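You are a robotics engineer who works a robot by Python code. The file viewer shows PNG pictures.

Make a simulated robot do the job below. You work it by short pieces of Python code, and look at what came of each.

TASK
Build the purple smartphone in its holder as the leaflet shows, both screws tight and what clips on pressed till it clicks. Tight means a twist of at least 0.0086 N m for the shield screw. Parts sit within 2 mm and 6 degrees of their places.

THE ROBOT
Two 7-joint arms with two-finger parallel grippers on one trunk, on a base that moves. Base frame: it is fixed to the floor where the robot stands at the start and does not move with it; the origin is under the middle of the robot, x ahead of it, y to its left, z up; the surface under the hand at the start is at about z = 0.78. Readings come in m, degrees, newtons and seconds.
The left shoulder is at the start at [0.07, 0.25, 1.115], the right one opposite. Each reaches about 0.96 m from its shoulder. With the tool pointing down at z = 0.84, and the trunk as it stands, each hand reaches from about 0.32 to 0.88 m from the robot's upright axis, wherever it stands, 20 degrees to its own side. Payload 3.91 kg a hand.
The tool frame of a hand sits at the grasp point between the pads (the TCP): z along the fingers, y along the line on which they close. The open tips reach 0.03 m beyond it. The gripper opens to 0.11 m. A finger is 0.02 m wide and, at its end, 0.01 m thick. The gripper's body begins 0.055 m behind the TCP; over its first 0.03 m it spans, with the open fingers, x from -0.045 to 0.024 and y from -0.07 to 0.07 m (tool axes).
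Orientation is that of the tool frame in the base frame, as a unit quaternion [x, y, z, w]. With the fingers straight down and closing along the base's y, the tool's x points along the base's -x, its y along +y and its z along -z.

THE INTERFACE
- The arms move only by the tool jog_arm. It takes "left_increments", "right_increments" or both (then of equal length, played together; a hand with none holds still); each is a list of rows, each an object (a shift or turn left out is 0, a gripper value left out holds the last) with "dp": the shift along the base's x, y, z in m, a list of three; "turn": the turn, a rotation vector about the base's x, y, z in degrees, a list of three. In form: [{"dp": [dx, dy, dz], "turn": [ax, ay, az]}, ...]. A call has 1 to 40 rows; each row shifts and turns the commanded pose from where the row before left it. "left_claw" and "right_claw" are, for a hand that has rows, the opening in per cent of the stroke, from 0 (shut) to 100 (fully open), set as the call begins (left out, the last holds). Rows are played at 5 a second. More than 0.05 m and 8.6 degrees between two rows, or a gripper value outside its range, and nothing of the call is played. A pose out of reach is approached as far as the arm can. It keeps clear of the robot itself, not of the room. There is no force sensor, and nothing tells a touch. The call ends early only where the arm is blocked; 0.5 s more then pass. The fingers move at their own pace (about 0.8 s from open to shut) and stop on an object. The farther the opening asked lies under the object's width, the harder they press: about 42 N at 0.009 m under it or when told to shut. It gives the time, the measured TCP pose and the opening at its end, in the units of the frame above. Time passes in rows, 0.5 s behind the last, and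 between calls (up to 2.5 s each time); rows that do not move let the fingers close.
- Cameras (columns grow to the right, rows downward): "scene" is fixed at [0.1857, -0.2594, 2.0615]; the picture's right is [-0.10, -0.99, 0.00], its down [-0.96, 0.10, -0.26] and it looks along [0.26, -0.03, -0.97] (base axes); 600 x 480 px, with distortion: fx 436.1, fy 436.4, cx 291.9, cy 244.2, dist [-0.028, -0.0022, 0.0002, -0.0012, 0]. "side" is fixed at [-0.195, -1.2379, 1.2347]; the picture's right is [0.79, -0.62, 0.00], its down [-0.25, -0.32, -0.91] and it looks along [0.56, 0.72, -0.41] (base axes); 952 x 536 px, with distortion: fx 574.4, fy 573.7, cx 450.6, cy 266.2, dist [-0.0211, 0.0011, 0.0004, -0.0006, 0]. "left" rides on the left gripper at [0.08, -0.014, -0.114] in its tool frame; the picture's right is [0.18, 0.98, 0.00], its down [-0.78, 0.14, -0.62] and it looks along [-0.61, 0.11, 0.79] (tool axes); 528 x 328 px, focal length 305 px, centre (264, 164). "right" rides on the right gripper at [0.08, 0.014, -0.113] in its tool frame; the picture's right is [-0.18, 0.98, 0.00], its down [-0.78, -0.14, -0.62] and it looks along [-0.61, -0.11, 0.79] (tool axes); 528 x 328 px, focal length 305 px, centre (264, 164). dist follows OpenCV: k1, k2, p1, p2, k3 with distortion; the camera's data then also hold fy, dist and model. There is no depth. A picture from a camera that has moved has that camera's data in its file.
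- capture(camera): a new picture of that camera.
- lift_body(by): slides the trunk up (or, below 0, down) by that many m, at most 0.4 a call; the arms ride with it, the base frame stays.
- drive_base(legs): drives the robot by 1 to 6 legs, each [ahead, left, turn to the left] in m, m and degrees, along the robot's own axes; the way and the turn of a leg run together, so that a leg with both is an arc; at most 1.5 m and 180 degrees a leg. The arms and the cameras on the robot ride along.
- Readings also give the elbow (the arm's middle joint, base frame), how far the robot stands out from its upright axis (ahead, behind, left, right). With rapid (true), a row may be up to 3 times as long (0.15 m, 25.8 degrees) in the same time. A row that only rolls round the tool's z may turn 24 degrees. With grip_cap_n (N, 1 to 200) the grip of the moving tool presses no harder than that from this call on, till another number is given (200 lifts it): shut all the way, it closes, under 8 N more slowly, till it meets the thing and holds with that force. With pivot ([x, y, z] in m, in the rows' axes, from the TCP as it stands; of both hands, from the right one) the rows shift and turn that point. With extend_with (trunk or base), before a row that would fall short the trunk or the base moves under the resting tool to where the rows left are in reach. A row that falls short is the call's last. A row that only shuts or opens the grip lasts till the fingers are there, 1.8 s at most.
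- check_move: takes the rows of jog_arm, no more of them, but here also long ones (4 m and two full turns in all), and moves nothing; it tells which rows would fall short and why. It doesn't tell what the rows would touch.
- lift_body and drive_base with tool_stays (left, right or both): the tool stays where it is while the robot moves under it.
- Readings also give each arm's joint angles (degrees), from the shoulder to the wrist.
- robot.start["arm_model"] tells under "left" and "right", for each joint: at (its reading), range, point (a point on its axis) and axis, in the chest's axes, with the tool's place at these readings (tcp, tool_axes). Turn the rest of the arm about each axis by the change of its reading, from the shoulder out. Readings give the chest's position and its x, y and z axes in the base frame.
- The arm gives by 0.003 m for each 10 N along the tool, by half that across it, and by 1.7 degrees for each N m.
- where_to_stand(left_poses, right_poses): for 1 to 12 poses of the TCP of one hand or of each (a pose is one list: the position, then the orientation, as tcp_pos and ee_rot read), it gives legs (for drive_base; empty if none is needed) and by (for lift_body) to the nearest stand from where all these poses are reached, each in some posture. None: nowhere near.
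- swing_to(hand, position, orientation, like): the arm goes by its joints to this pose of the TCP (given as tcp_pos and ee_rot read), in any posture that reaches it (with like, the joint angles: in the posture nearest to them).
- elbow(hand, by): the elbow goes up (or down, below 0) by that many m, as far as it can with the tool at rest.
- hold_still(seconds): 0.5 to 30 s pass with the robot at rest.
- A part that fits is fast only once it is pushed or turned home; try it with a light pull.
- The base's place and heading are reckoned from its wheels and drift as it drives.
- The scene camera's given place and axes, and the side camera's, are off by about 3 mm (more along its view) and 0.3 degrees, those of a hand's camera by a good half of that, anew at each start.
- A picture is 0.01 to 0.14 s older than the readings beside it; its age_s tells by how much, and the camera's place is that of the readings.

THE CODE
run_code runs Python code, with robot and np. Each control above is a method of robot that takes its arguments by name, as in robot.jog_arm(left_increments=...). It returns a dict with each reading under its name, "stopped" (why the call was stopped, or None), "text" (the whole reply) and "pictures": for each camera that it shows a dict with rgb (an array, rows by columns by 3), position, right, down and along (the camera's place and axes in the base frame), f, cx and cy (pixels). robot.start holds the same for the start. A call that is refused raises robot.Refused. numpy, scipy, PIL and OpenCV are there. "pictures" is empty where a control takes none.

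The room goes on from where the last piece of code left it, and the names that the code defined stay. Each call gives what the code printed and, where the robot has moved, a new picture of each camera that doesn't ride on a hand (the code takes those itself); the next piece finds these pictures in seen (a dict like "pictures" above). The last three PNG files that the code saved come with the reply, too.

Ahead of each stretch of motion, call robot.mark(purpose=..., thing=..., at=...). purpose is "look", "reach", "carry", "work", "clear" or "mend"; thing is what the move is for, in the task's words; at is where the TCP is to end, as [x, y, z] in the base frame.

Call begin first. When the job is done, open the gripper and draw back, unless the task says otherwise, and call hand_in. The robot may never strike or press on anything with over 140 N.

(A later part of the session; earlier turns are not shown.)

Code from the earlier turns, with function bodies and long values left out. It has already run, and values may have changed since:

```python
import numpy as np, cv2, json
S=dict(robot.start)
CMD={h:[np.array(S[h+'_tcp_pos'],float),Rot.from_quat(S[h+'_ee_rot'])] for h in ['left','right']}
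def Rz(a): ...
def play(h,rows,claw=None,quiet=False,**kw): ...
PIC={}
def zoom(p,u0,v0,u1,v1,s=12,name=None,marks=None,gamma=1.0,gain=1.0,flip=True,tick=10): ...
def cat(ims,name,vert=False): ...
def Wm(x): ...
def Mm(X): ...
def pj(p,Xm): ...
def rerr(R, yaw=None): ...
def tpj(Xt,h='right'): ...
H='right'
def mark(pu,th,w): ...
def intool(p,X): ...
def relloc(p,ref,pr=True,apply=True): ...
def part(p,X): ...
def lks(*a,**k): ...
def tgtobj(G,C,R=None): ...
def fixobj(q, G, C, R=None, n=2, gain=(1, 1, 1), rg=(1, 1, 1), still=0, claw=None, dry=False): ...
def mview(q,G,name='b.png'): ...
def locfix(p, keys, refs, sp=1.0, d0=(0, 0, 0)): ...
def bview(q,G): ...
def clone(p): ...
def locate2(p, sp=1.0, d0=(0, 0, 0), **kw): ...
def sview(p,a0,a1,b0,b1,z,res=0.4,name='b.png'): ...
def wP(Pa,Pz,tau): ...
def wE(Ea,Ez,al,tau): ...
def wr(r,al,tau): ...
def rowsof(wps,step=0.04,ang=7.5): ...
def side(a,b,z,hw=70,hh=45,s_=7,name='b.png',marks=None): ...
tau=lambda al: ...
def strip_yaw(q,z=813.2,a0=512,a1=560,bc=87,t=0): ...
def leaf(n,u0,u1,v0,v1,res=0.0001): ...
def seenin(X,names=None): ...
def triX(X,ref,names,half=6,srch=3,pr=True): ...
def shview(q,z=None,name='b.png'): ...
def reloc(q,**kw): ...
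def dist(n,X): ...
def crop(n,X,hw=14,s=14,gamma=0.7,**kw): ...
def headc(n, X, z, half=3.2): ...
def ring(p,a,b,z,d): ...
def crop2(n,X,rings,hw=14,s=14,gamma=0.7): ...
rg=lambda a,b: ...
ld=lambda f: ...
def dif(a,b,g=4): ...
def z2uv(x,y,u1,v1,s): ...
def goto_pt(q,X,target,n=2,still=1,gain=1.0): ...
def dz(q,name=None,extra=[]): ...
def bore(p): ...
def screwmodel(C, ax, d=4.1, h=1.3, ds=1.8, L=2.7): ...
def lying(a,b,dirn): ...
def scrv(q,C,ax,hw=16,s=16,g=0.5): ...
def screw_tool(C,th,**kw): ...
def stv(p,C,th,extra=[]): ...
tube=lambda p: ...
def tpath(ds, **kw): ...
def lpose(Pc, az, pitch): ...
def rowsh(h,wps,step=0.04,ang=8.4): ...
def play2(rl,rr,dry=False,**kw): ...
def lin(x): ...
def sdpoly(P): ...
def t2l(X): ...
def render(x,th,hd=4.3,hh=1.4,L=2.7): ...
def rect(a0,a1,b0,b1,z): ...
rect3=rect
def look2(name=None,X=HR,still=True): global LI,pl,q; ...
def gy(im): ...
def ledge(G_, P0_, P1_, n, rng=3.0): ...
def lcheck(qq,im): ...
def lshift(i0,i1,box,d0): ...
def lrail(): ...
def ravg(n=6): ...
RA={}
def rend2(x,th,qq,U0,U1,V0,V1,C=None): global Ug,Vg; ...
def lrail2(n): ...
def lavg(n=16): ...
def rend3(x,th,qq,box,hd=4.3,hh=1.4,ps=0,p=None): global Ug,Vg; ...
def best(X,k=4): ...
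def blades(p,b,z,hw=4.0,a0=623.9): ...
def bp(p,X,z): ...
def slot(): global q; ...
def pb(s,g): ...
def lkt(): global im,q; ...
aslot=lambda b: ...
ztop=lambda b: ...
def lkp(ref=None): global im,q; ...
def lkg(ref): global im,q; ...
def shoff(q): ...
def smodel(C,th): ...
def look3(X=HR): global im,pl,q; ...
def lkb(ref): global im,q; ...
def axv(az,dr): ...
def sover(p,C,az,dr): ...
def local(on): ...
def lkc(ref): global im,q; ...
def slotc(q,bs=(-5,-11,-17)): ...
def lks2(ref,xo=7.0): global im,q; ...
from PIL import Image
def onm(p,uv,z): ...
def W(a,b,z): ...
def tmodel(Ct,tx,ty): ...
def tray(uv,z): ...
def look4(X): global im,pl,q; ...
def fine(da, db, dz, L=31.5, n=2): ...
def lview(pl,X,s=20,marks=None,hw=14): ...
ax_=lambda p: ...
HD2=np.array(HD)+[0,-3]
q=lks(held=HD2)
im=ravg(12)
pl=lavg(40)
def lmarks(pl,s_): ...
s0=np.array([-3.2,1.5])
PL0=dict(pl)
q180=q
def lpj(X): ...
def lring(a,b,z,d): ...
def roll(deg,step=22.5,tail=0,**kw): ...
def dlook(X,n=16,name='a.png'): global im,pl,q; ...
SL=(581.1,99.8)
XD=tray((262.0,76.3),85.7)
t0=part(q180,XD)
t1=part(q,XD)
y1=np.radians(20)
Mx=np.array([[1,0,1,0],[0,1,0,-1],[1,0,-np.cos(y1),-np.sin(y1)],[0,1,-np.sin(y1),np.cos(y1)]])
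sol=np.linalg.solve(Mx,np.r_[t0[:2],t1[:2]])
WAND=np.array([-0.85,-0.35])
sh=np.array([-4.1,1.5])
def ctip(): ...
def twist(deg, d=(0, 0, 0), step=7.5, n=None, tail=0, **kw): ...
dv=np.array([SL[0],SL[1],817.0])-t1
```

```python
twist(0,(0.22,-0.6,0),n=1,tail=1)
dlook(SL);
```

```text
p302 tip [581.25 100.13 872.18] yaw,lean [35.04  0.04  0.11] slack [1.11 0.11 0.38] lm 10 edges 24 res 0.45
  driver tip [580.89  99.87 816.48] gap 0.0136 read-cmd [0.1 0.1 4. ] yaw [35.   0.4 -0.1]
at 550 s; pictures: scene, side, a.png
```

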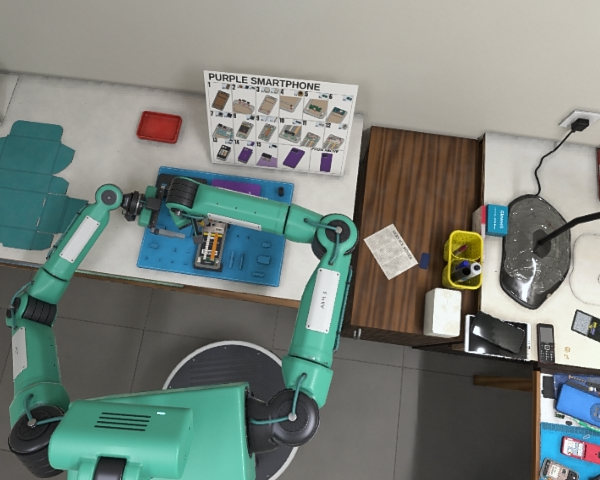

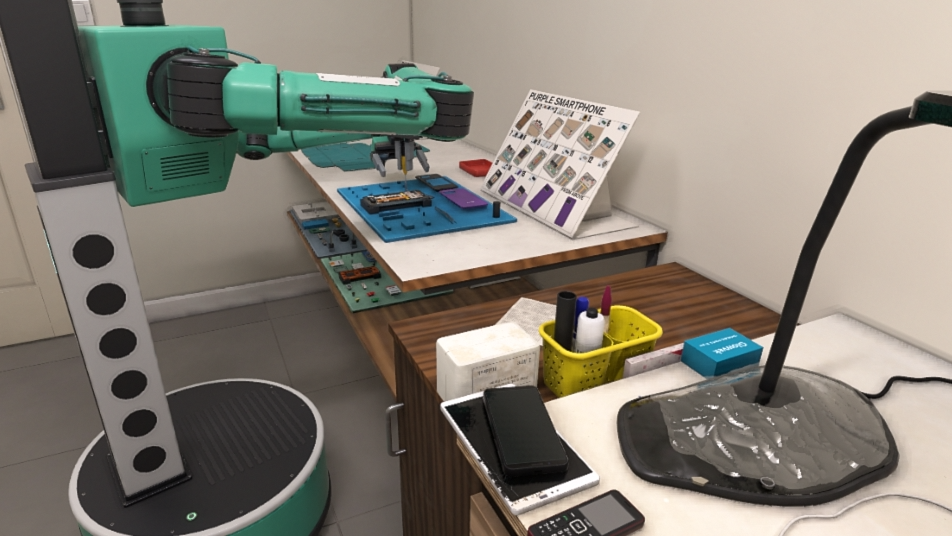

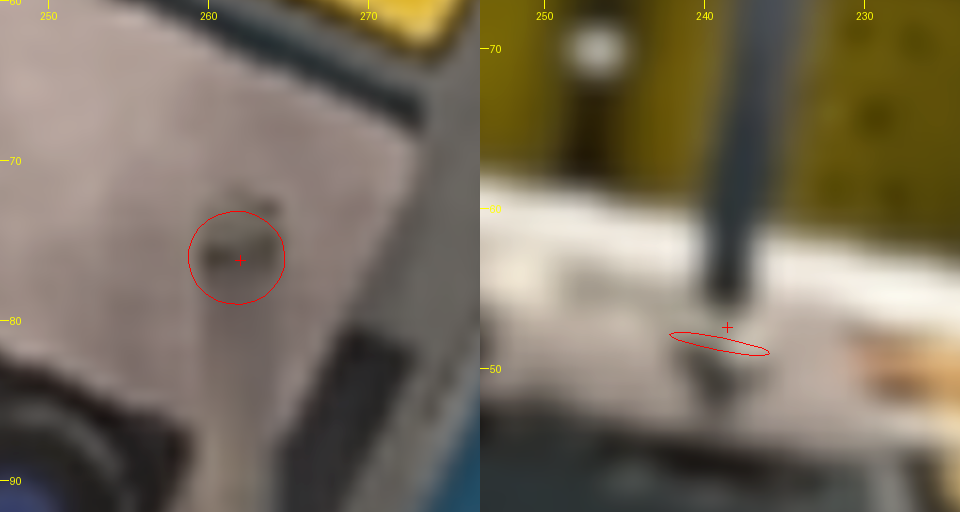

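```python
ref=q; HOV=(CMD[H][0].copy(),CMD[H][1])
twist(0,(0.05,0,-3.0),n=4,tail=1)
dlook(SL); relloc(q,ref); print(part(q,XD).round(2))
```

```text
p303 tip [581.21 100.48 871.42] yaw,lean [35.    0.09  0.07] slack [1.03 0.46 2.62] lm 10 edges 24 res 0.47
  driver tip [580.89 100.18 815.72] gap 0.0136 read-cmd [-0.4  0.3  5.4] yaw [35.   0.4 -0.1]
 rel: n 122 med 0.76 tip [581.04 100.51 871.46] lean [35.02  0.18  0.06] moved [-0.21  0.39 -0.72] slack [-0.26  0.39  2.28]
[580.82 100.2  815.76]
at 552 s; pictures: scene, side, a.png
```

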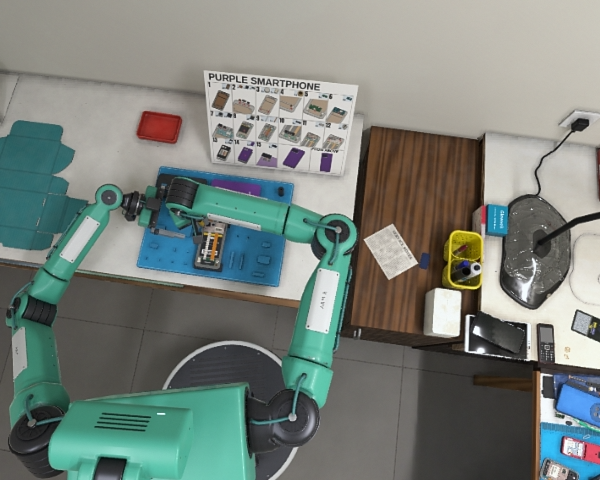

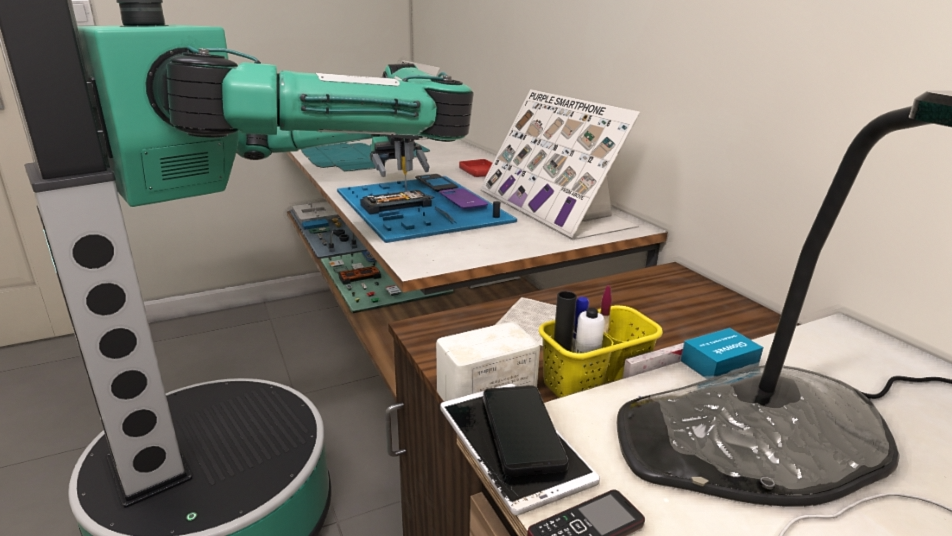

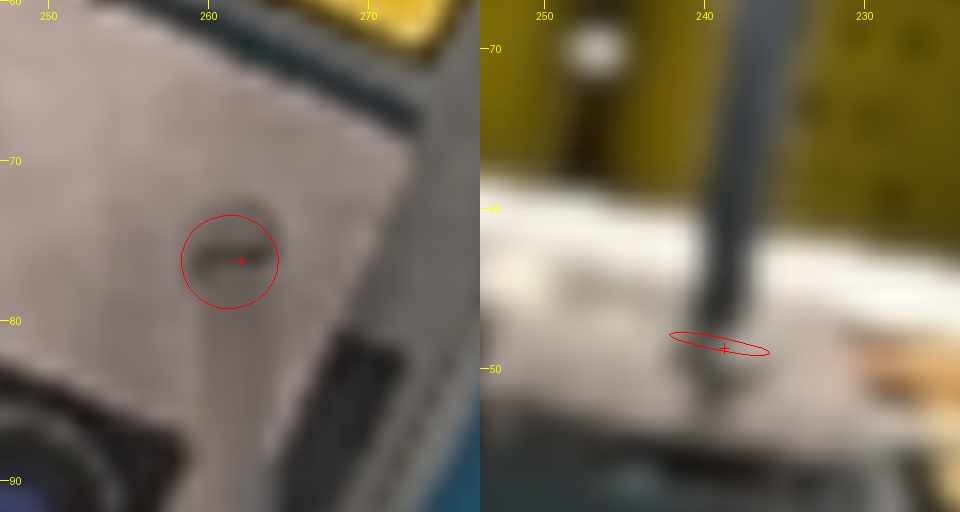

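```python
ref=q
twist(-90,(0,-0.15,0.3),step=7.5,tail=1)
dlook(SL);
```

```text
p304 tip [582.54  96.35 870.23] yaw,lean [-56.11  -0.33   3.22] slack [ 1.66 -4.62  1.13] lm 10 edges 24 res 1.08
  driver tip [581.86  99.89 814.64] gap 0.0136 read-cmd [-0.3 -0.5  6.3] yaw [-55.   -0.1  -0.2]
at 555 s; pictures: scene, side, a.png
```

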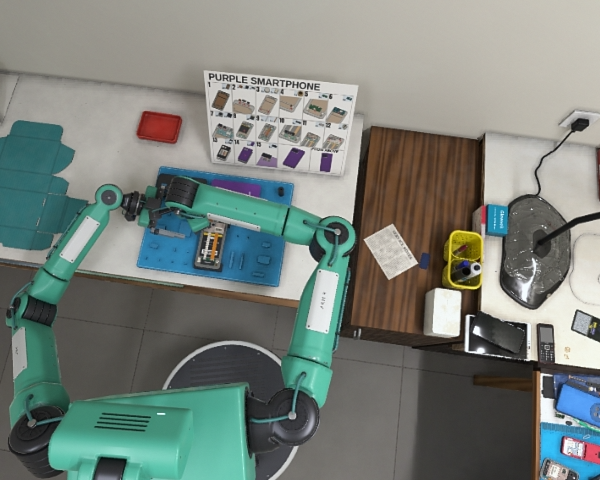

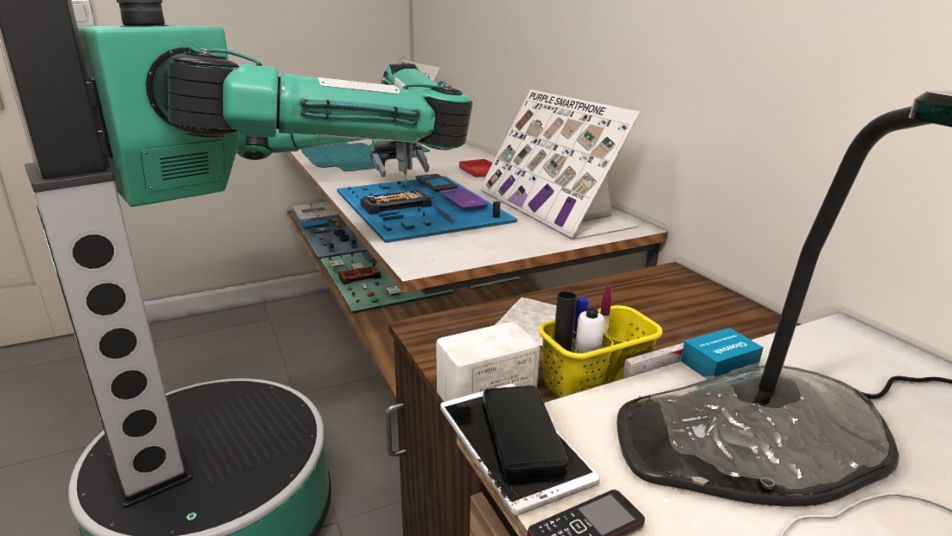

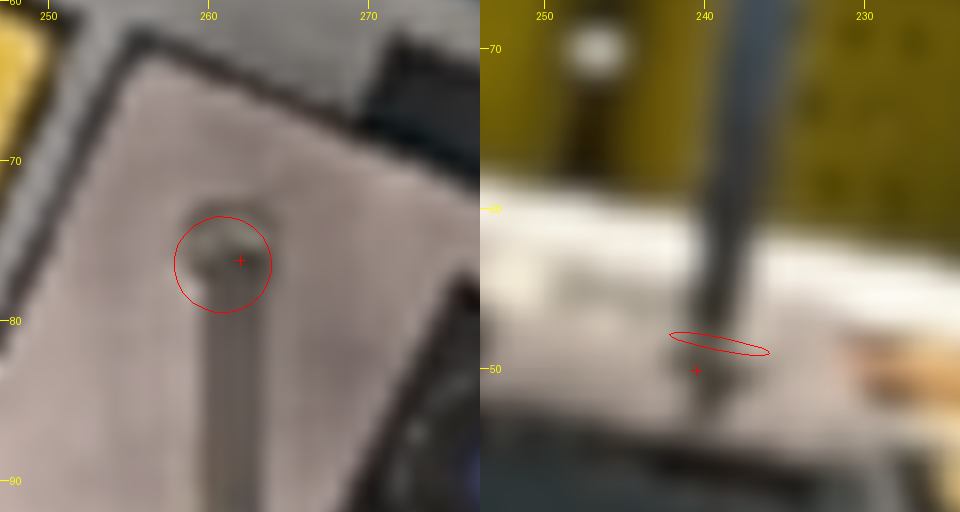

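```python
ks=['p299','p300','p301','p302','p303','p304']
def hend(pl,u0=None):
    g=pl['rgb'].astype(float); y=(g[...,0]+g[...,1])/2-g[...,2]; y=y/(g.sum(-1)/3+10)
    return y
ims=[]
for k in ks:
    p=PIC['l_'+k]; ims.append(zoom(p,216,95,242,145,s=7,gamma=0.9))
cat(ims,'a.png')
for k in ks:
    y=hend(PIC['l_'+k]); print(k,y[104:126,221:238].max(1).round(2))
Image.fromarray(q['rgb']).resize((1056,656),Image.LANCZOS).save('b.png')
```

```text
p299 [0.12 0.12 0.12 0.12 0.12 0.12 0.12 0.12 0.12 0.12 0.12 0.11 0.11 0.11 0.11 0.11 0.11 0.11 0.11 0.12 0.19 0.38]
p300 [0.11 0.12 0.12 0.12 0.12 0.12 0.11 0.12 0.11 0.12 0.12 0.12 0.11 0.11 0.11 0.11 0.11 0.11 0.11 0.12 0.18 0.38]
p301 [0.12 0.12 0.12 0.12 0.12 0.12 0.12 0.12 0.12 0.12 0.12 0.12 0.12 0.11 0.13 0.24 0.44 0.66 0.78 0.84 0.86 0.84]
p302 [0.12 0.12 0.12 0.12 0.12 0.12 0.12 0.12 0.12 0.12 0.12 0.12 0.12 0.12 0.16 0.25 0.48 0.68 0.79 0.83 0.84 0.86]
p303 [0.12 0.12 0.12 0.12 0.12 0.12 0.12 0.12 0.12 0.12 0.12 0.11 0.11 0.13 0.25 0.48 0.69 0.81 0.86 0.87 0.89 0.89]
p304 [0.12 0.12 0.12 0.12 0.12 0.12 0.12 0.12 0.12 0.12 0.12 0.11 0.11 0.13 0.26 0.52 0.71 0.81 0.84 0.87 0.87 0.88]
at 555 s; pictures: a.png, b.png
```

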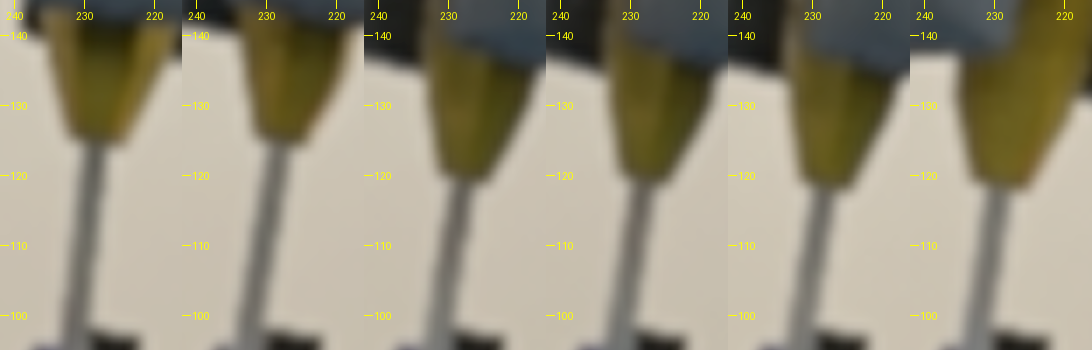

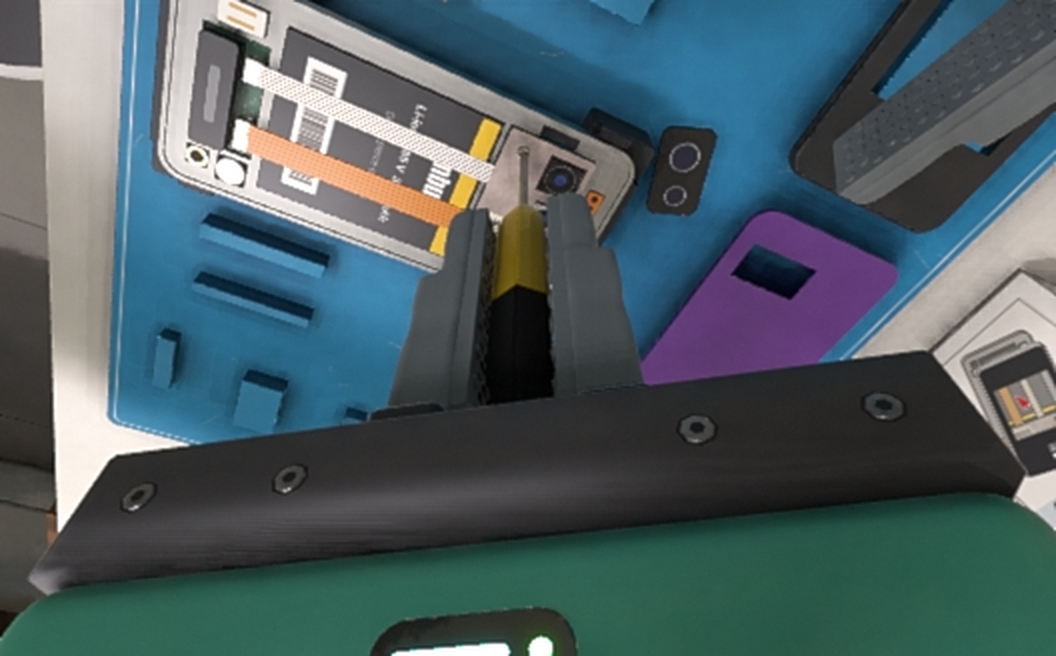

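```python
def hz(pl,X=None,pr=True):
    # height (px) of the handle's lower end in the left picture, and the shaft's column
    X=X or SL; u,v=lpj([X[0],X[1],860.5]); u=int(round(u)); v=int(round(v)); g=pl['rgb'].astype(float)
    y=hend(pl)[v-12:v+14,u-8:u+9]; prof=np.sort(y,1)[:,-3:].mean(1); lo=np.median(prof[:4]); hi=np.median(prof[-6:]); k=np.argmax(prof>(lo+hi)/2)
    vv=v-12+k-1+((lo+hi)/2-prof[k-1])/(prof[k]-prof[k-1])
    r_=int(vv)-7; row=g[r_-2:r_+3,u-7:u+10].sum(-1).mean(0); w_=np.clip(np.percentile(row,80)*0.93-row,0,None); uu=u-7+(w_*np.arange(len(w_))).sum()/w_.sum()
    if pr: print('  handle v %.2f shaft u %.2f'%(vv,uu))
    return vv,uu
for k in ks: hz(PIC['l_'+k])
twist(-180,(0,0,-0.2),step=7.5,tail=1)
dlook(SL); hz(pl)
```

```text
handle v 125.53 shaft u 229.01
  handle v 125.59 shaft u 229.01
  handle v 120.29 shaft u 228.81
  handle v 120.09 shaft u 228.95
  handle v 119.11 shaft u 229.14
  handle v 119.06 shaft u 230.16
  p305 tip [580.79  99.34 869.69] yaw,lean [124.35   0.09   0.38] slack [-0.49  0.17  0.79] lm 21 edges 43 res 0.41
  driver tip [581.23  99.31 813.99] gap 0.0136 read-cmd [-0.3 -0.5  4. ] yaw [124.4  -0.   -0.1]
  handle v 117.40 shaft u 231.76
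at 561 s; pictures: scene, side, a.png
```

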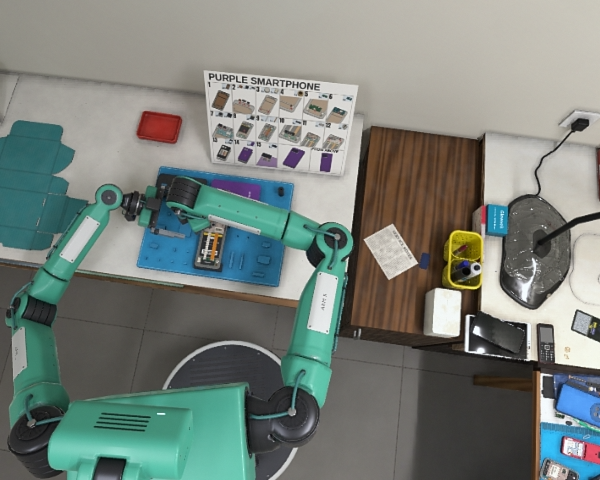

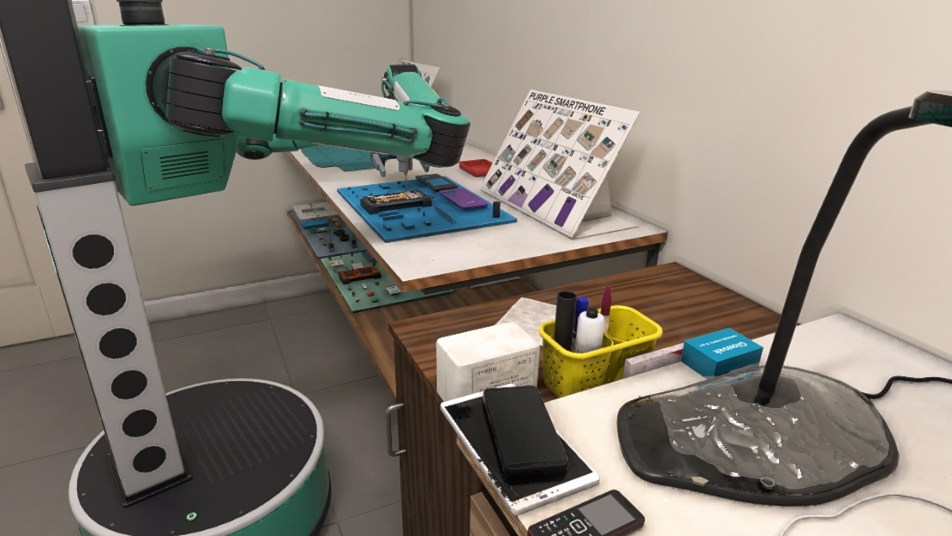

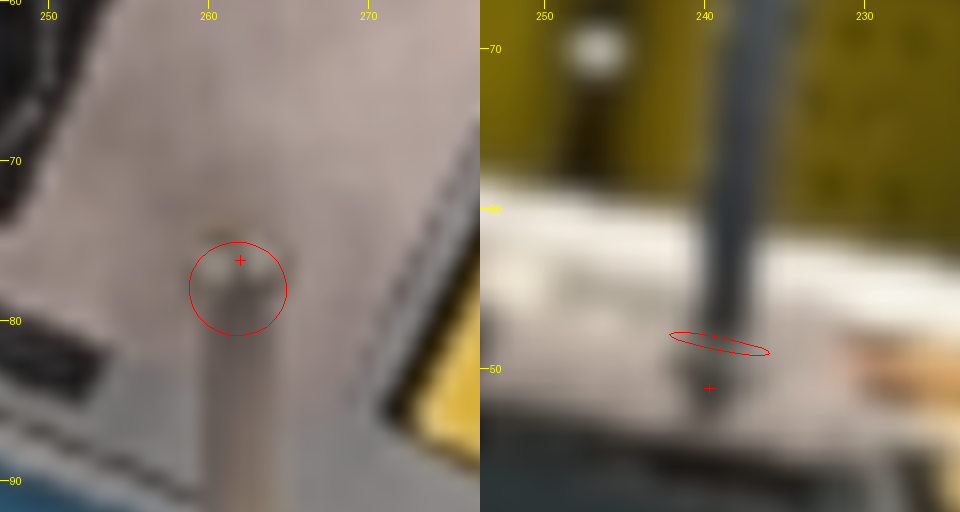

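```python
qE=q
twist(0,(0,0,3.5),n=2)
def back(deg,d=(0,0,0)):
    # plain roll, then the shift that puts the tip back where it was
    t0=ctip(); roll(deg); twist(0,t0+np.array(d)-ctip(),n=1,tail=1)
back(270)
dlook(SL,n=30); hz(pl)
print((Mm(CMD[H][0])-Mm(HOV[0])).round(2))
def hand_zoom(im): return zoom(im,240,60,284,160,5,flip=False,gamma=0.8)
cat([hand_zoom(RA[k]) for k in ('p300','p302','p305',q['name'])],'b.png');
```

```text
p306 tip [581.82 100.3  872.29] yaw,lean [34.6  -0.09  0.07] slack [ 1.63  0.43 -0.11] lm 10 edges 24 res 0.38
  driver tip [581.32 100.01 816.59] gap 0.0136 read-cmd [0.4 0.1 4. ] yaw [34.4  0.1  0. ]
  handle v 120.73 shaft u 230.14
[ 0.05 -0.15  0.6 ]
at 565 s; pictures: scene, side, a.png, b.png
```

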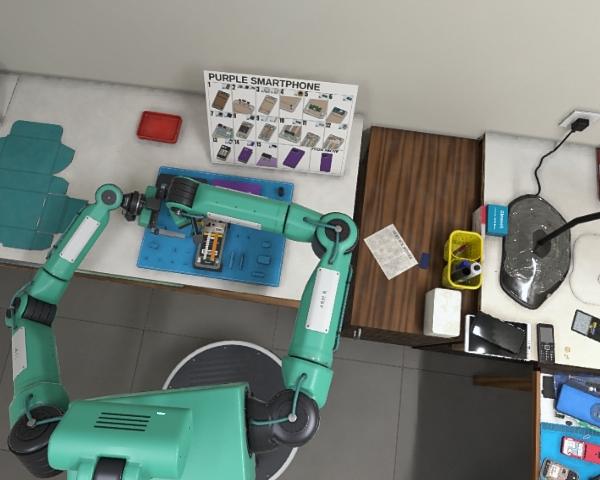

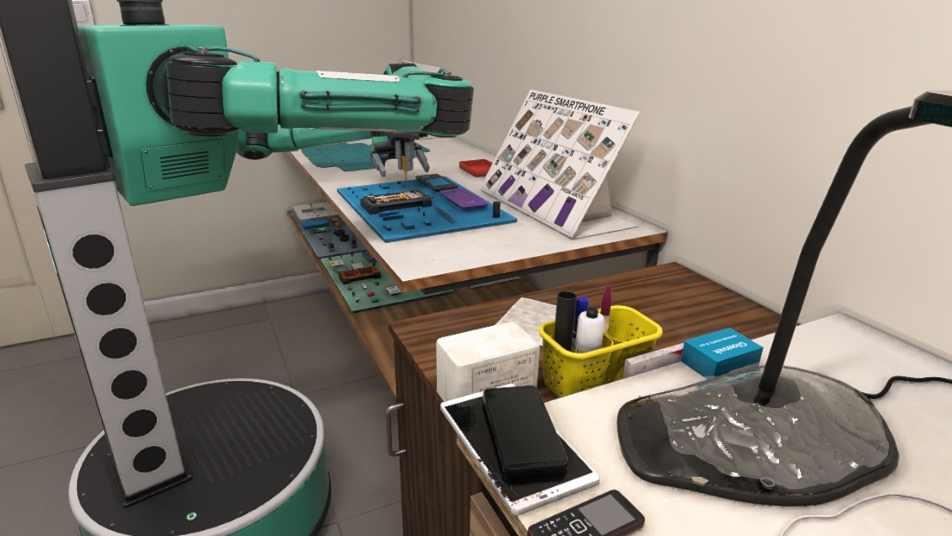

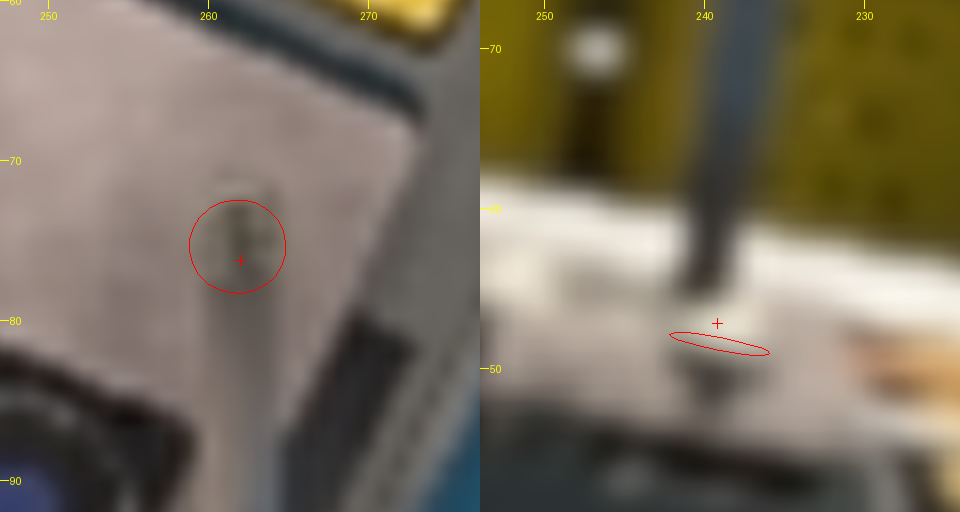

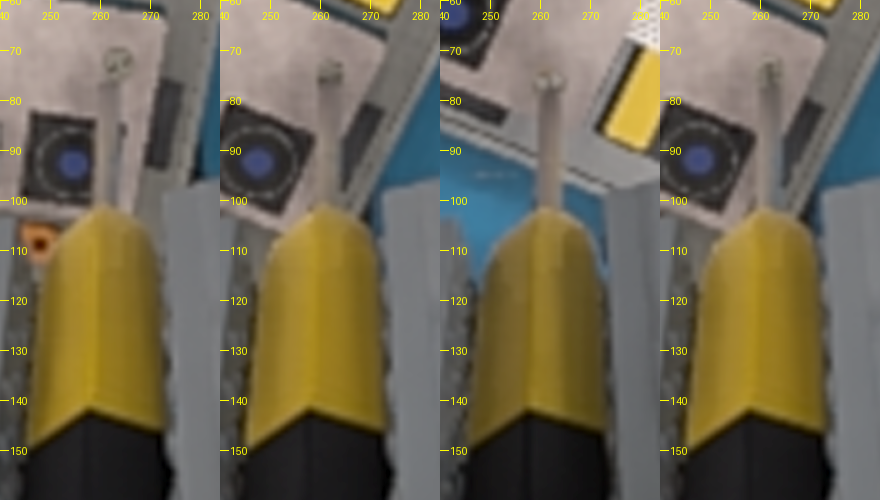

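```python
XD=np.array([-0.15,0.05,85.7]); WAND=np.array([-1.5,-0.2])
t=part(q,XD); print(t)
twist(0,(SL[0]-t[0],SL[1]+0.05-t[1],-0.6),n=1,tail=1)
dlook(SL); hz(pl)
```

```text
[581.823  100.5005 816.5866]
  p307 tip [580.66  99.47 872.46] yaw,lean [34.72 -0.04  0.13] slack [1.2  0.25 0.66] lm 10 edges 24 res 0.36
  driver tip [580.72  99.72 816.76] gap 0.0136 read-cmd [ 1.  -0.2  4.8] yaw [34.4  0.1  0. ]
  handle v 120.33 shaft u 228.93
at 566 s; pictures: scene, side, a.png
```

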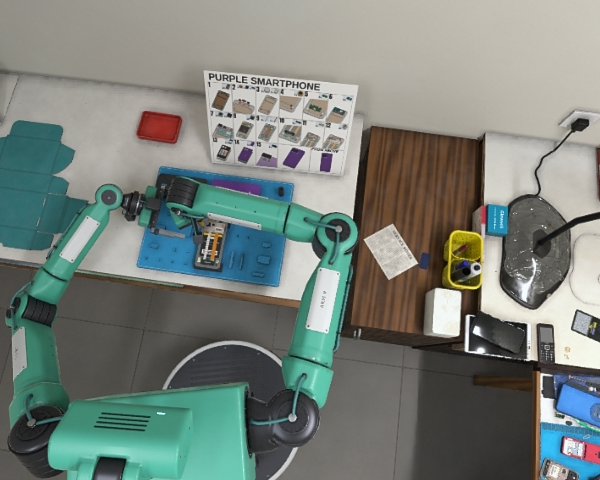

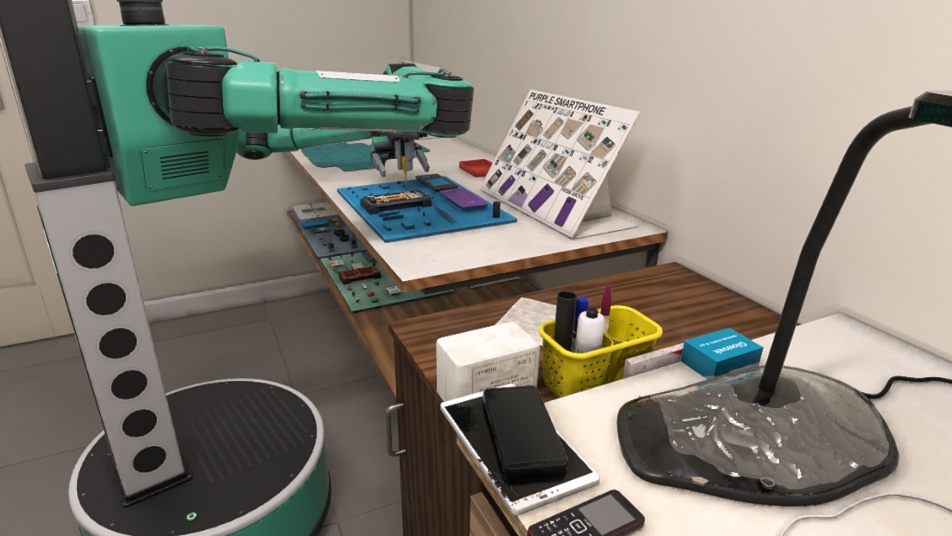

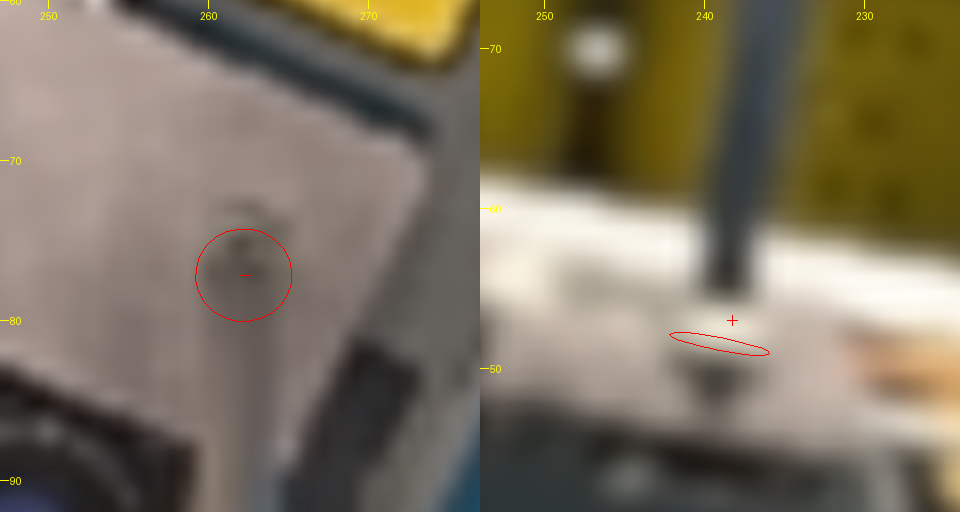

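```python
def zleft(n=8,X=None):
    global pl
    pl=lavg(n); v,u=hz(pl,X,False); u0,v0,k=ZREF[tuple(X or SL)]; z=816.48+(v-0.155*(u-u0)-v0)/k; print('  tip z from the side %.2f (v %.2f u %.2f)'%(z,v,u),'t',S['clock']); return z
ZREF={SL:(229.0,120.1,1.3)}
HOV=(CMD[H][0].copy(),CMD[H][1])
twist(0,(0.15,0,-4.0),n=4,tail=1)
zleft()
dlook(SL);
```

```text
tip z from the side 813.80 (v 116.70 u 229.48) t 567.2
  p308 tip [580.59  99.57 869.96] yaw,lean [34.7  -0.04  0.22] slack [0.98 0.35 2.16] lm 10 edges 24 res 0.4
  driver tip [580.64  99.91 814.26] gap 0.0136 read-cmd [-0.5 -0.9  5.6] yaw [34.4  0.1  0.2]
at 568 s; pictures: scene, side, a.png
```

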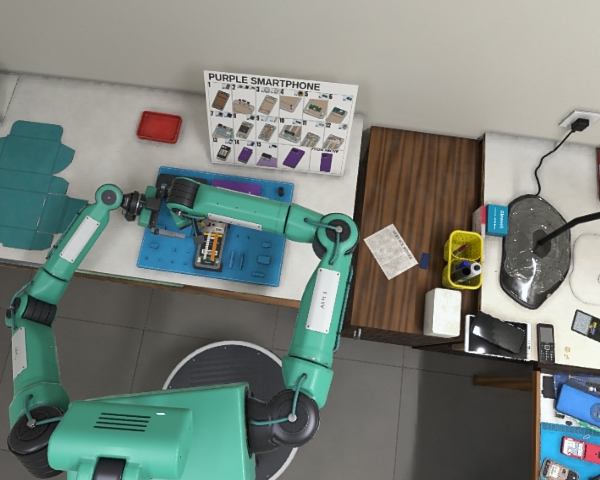

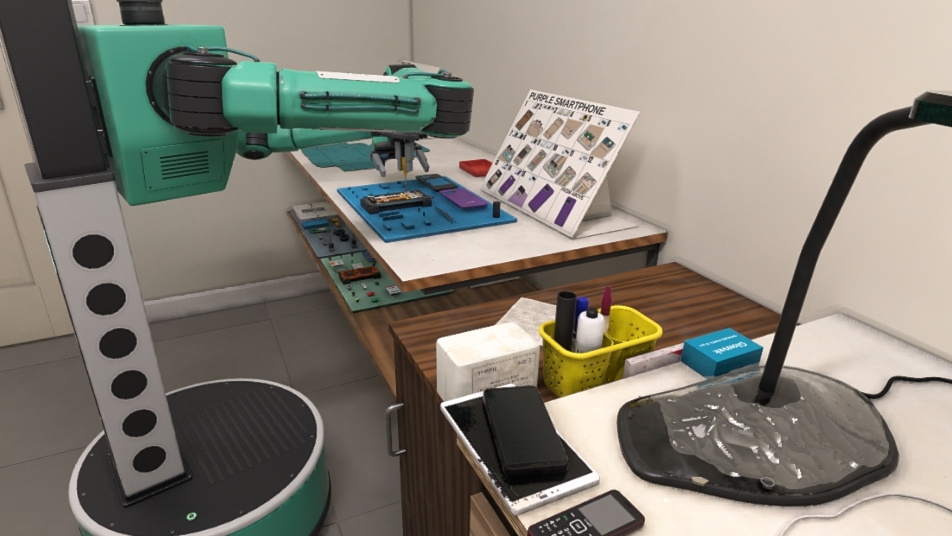

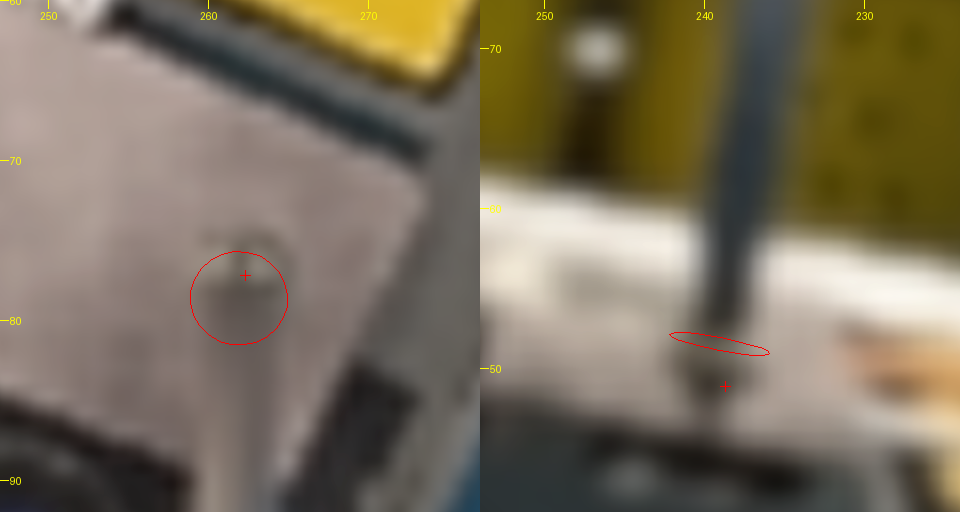

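```python
twist(0,(1.7,0.55,0),n=2)
roll(-270,step=15,tail=1)
zleft()
dlook(SL);
def axis(q): 
    # where the roll axis meets the tip's level
    return part(q,[1.3,0.25,85.7])
print(axis(q).round(2))
```

```text
tip z from the side 813.79 (v 117.06 u 231.94) t 572.4
  p309 tip [580.36  99.76 869.27] yaw,lean [124.74   0.22   0.66] slack [-0.96 -0.01  1.47] lm 21 edges 42 res 0.42
  driver tip [580.45 100.5  813.57] gap 0.0136 read-cmd [-0.7  0.2  6. ] yaw [124.7  -0.    0.3]
[581.11  99.2  813.56]
at 573 s; pictures: scene, side, a.png
```

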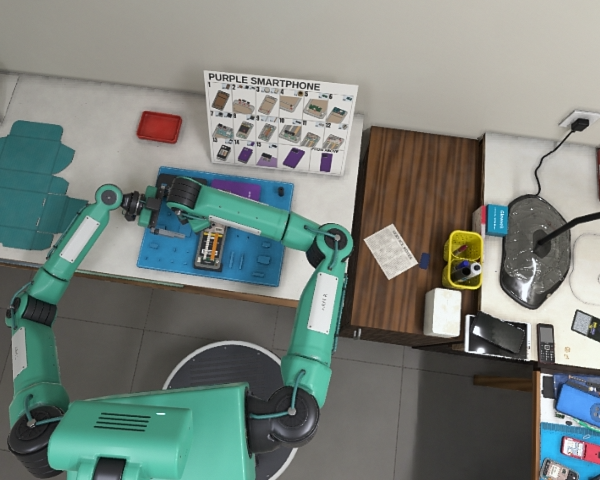

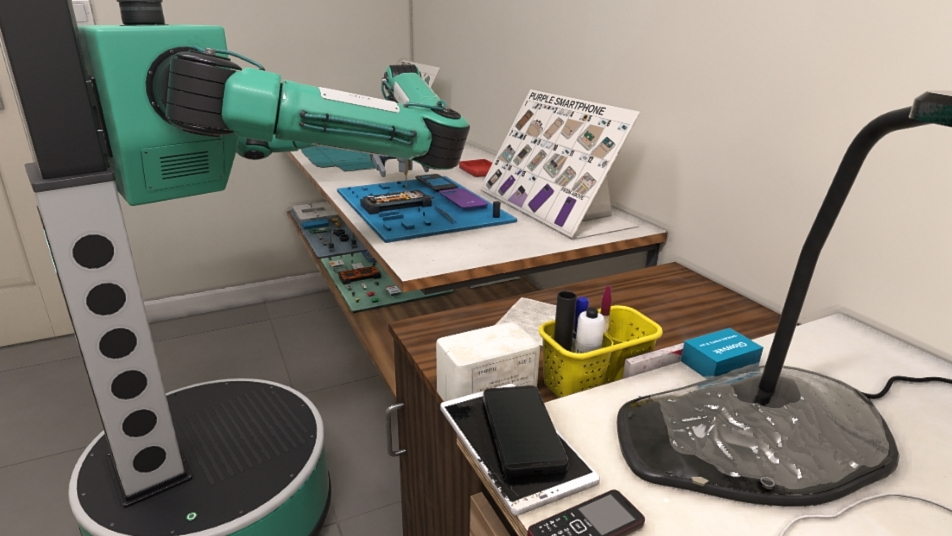

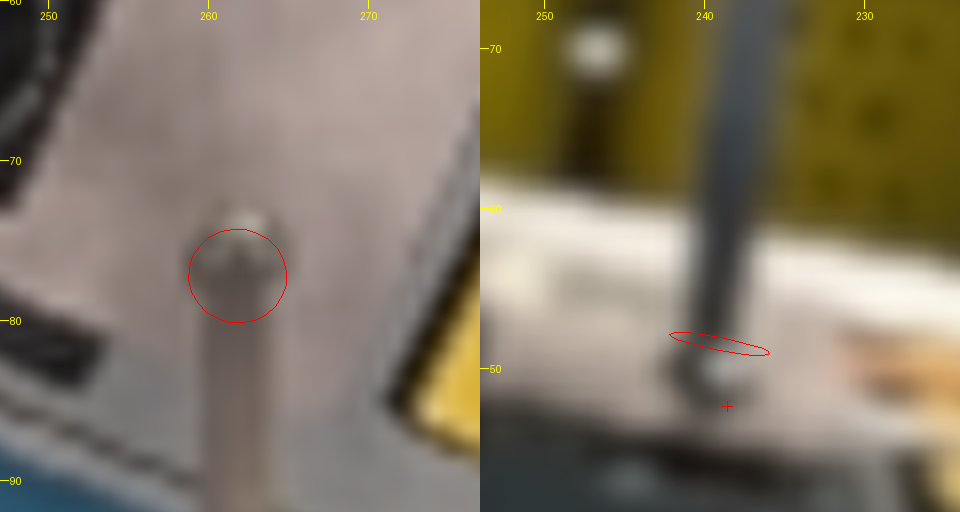

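```python
xe=intool(q,[SL[0],SL[1],part(q,XD)[2]]); print(xe); XD=np.array([xe[0],0.05,85.7]); WAND=np.array([XD[0]-1.3,-0.2])
twist(0,(0,0,3.3),n=2); roll(270,tail=1)
dlook(SL,n=24); zleft(); print(axis(q).round(2))
```

```text
[ 0.7995 -0.0874 85.6944]
  p310 tip [581.45 100.08 871.41] yaw,lean [34.62  0.   -0.04] slack [0.14 0.31 0.31] lm 10 edges 24 res 0.43
  driver tip [580.77  99.63 815.71] gap 0.0136 read-cmd [-0.4  0.2  4.6] yaw [34.4 -0.  -0.3]
  tip z from the side 815.88 (v 119.50 u 230.18) t 577.1
[580.24  99.51 815.71]
at 577 s; pictures: scene, side, a.png
```

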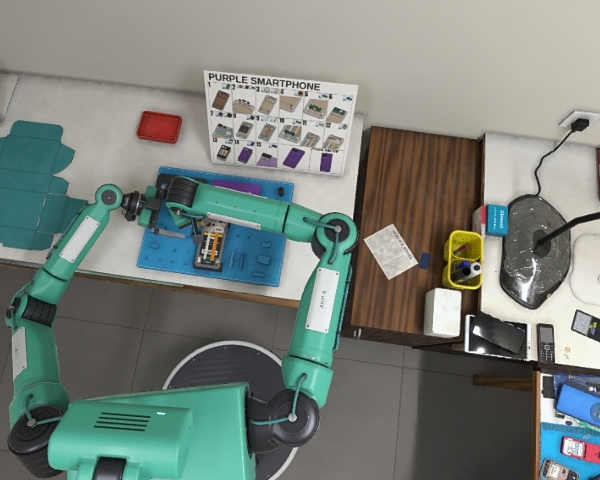

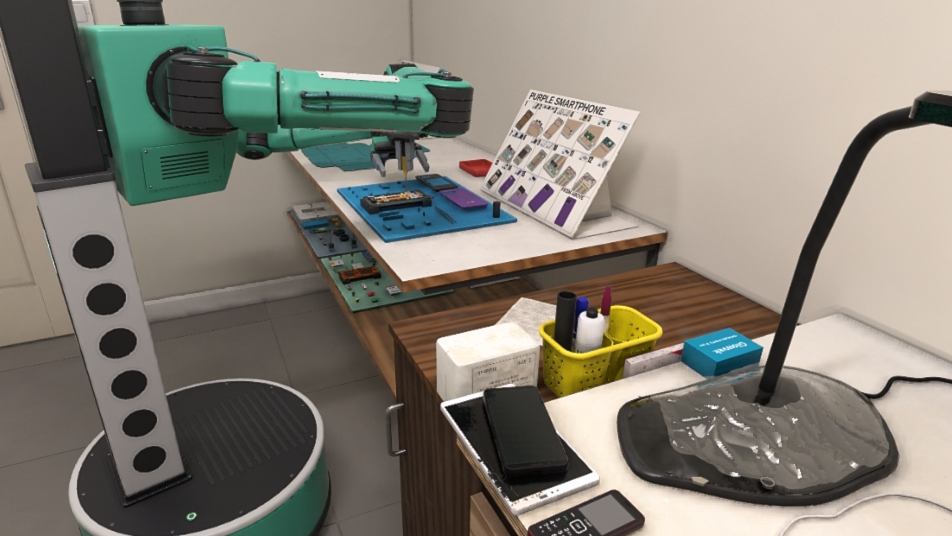

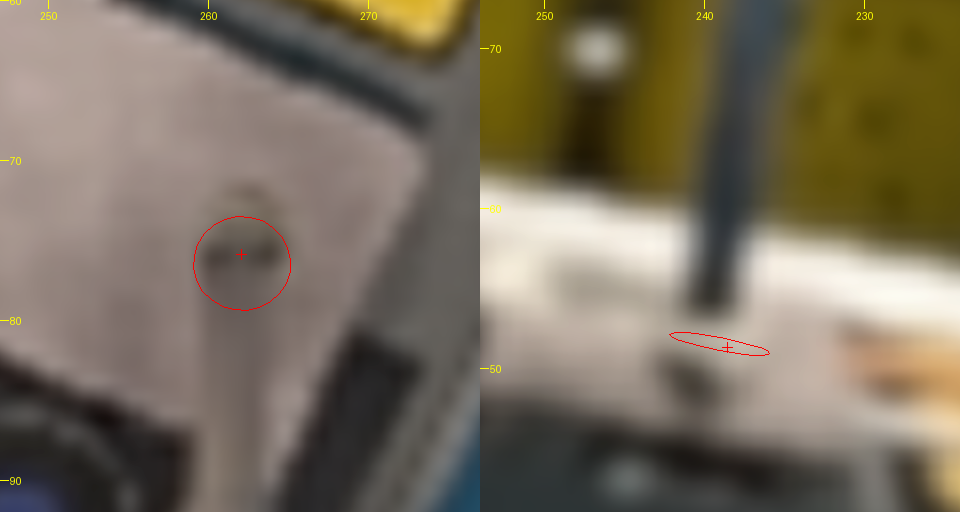

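```python
twist(0,(0,0,-3.65),n=3,tail=1)
z0=zleft()
if z0<814.1:
    roll(-270,step=15,tail=1); zleft()
dlook(SL);
```

```text
tip z from the side 814.82 (v 118.18 u 230.50) t 578.0
  p311 tip [581.33  99.75 870.63] yaw,lean [35.11  0.02 -0.06] slack [ 0.01 -0.02  3.18] lm 10 edges 24 res 0.4
  driver tip [580.67  99.27 814.93] gap 0.0136 read-cmd [-0.1 -0.2  7. ] yaw [35.   0.1 -0.5]
at 579 s; pictures: scene, side, a.png
```

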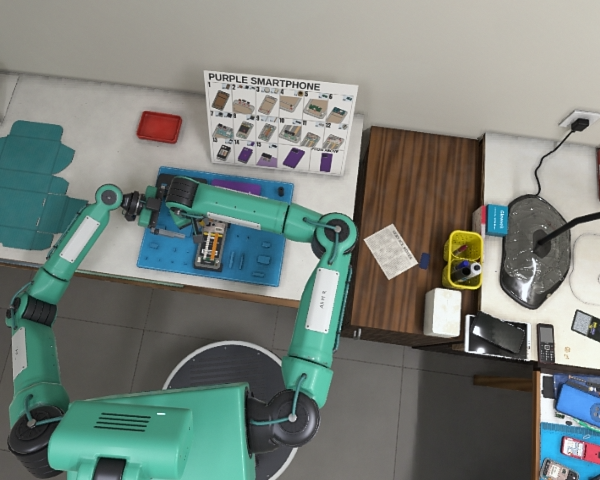

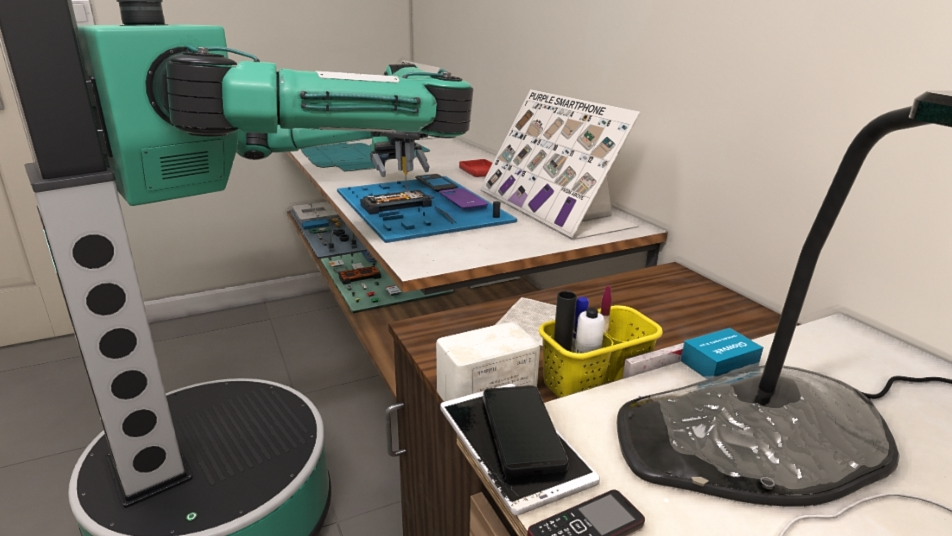

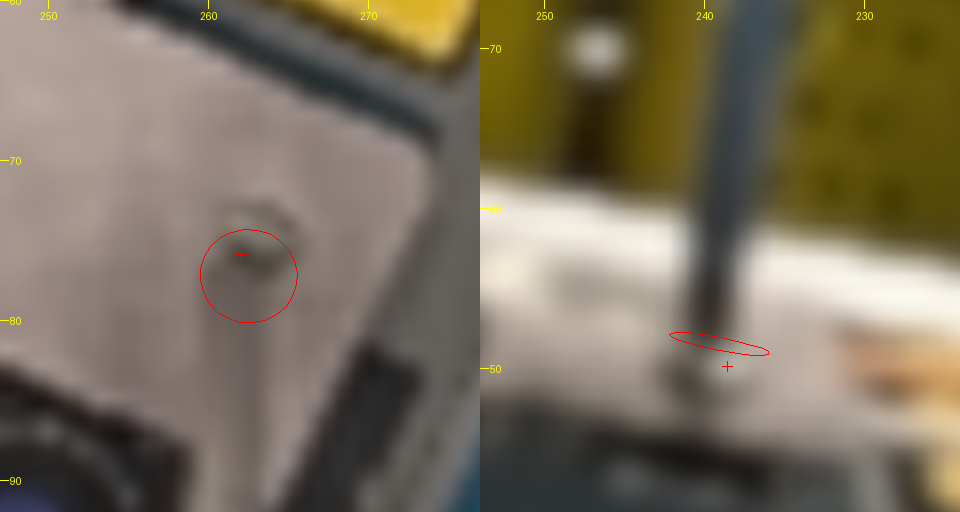

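```python
twist(0,(0.3,0.5,0.5),n=1)
roll(-90,step=11.25,tail=0); z1=zleft()
roll(-180,step=15,tail=1); z2=zleft()
dlook(SL); print(axis(q).round(2))
```

```text
tip z from the side 814.88 (v 118.42 u 231.56) t 581.0
  tip z from the side 813.45 (v 116.65 u 232.21) t 583.8
  p312 tip [580.42  99.91 868.89] yaw,lean [124.4    0.23   0.36] slack [-1.2  -0.36  0.94] lm 21 edges 42 res 0.51
  driver tip [581.05  99.57 813.19] gap 0.0136 read-cmd [-0.1 -1.1  5.5] yaw [124.4   0.    0.1]
[581.17  99.05 813.19]
at 584 s; pictures: scene, side, a.png
```

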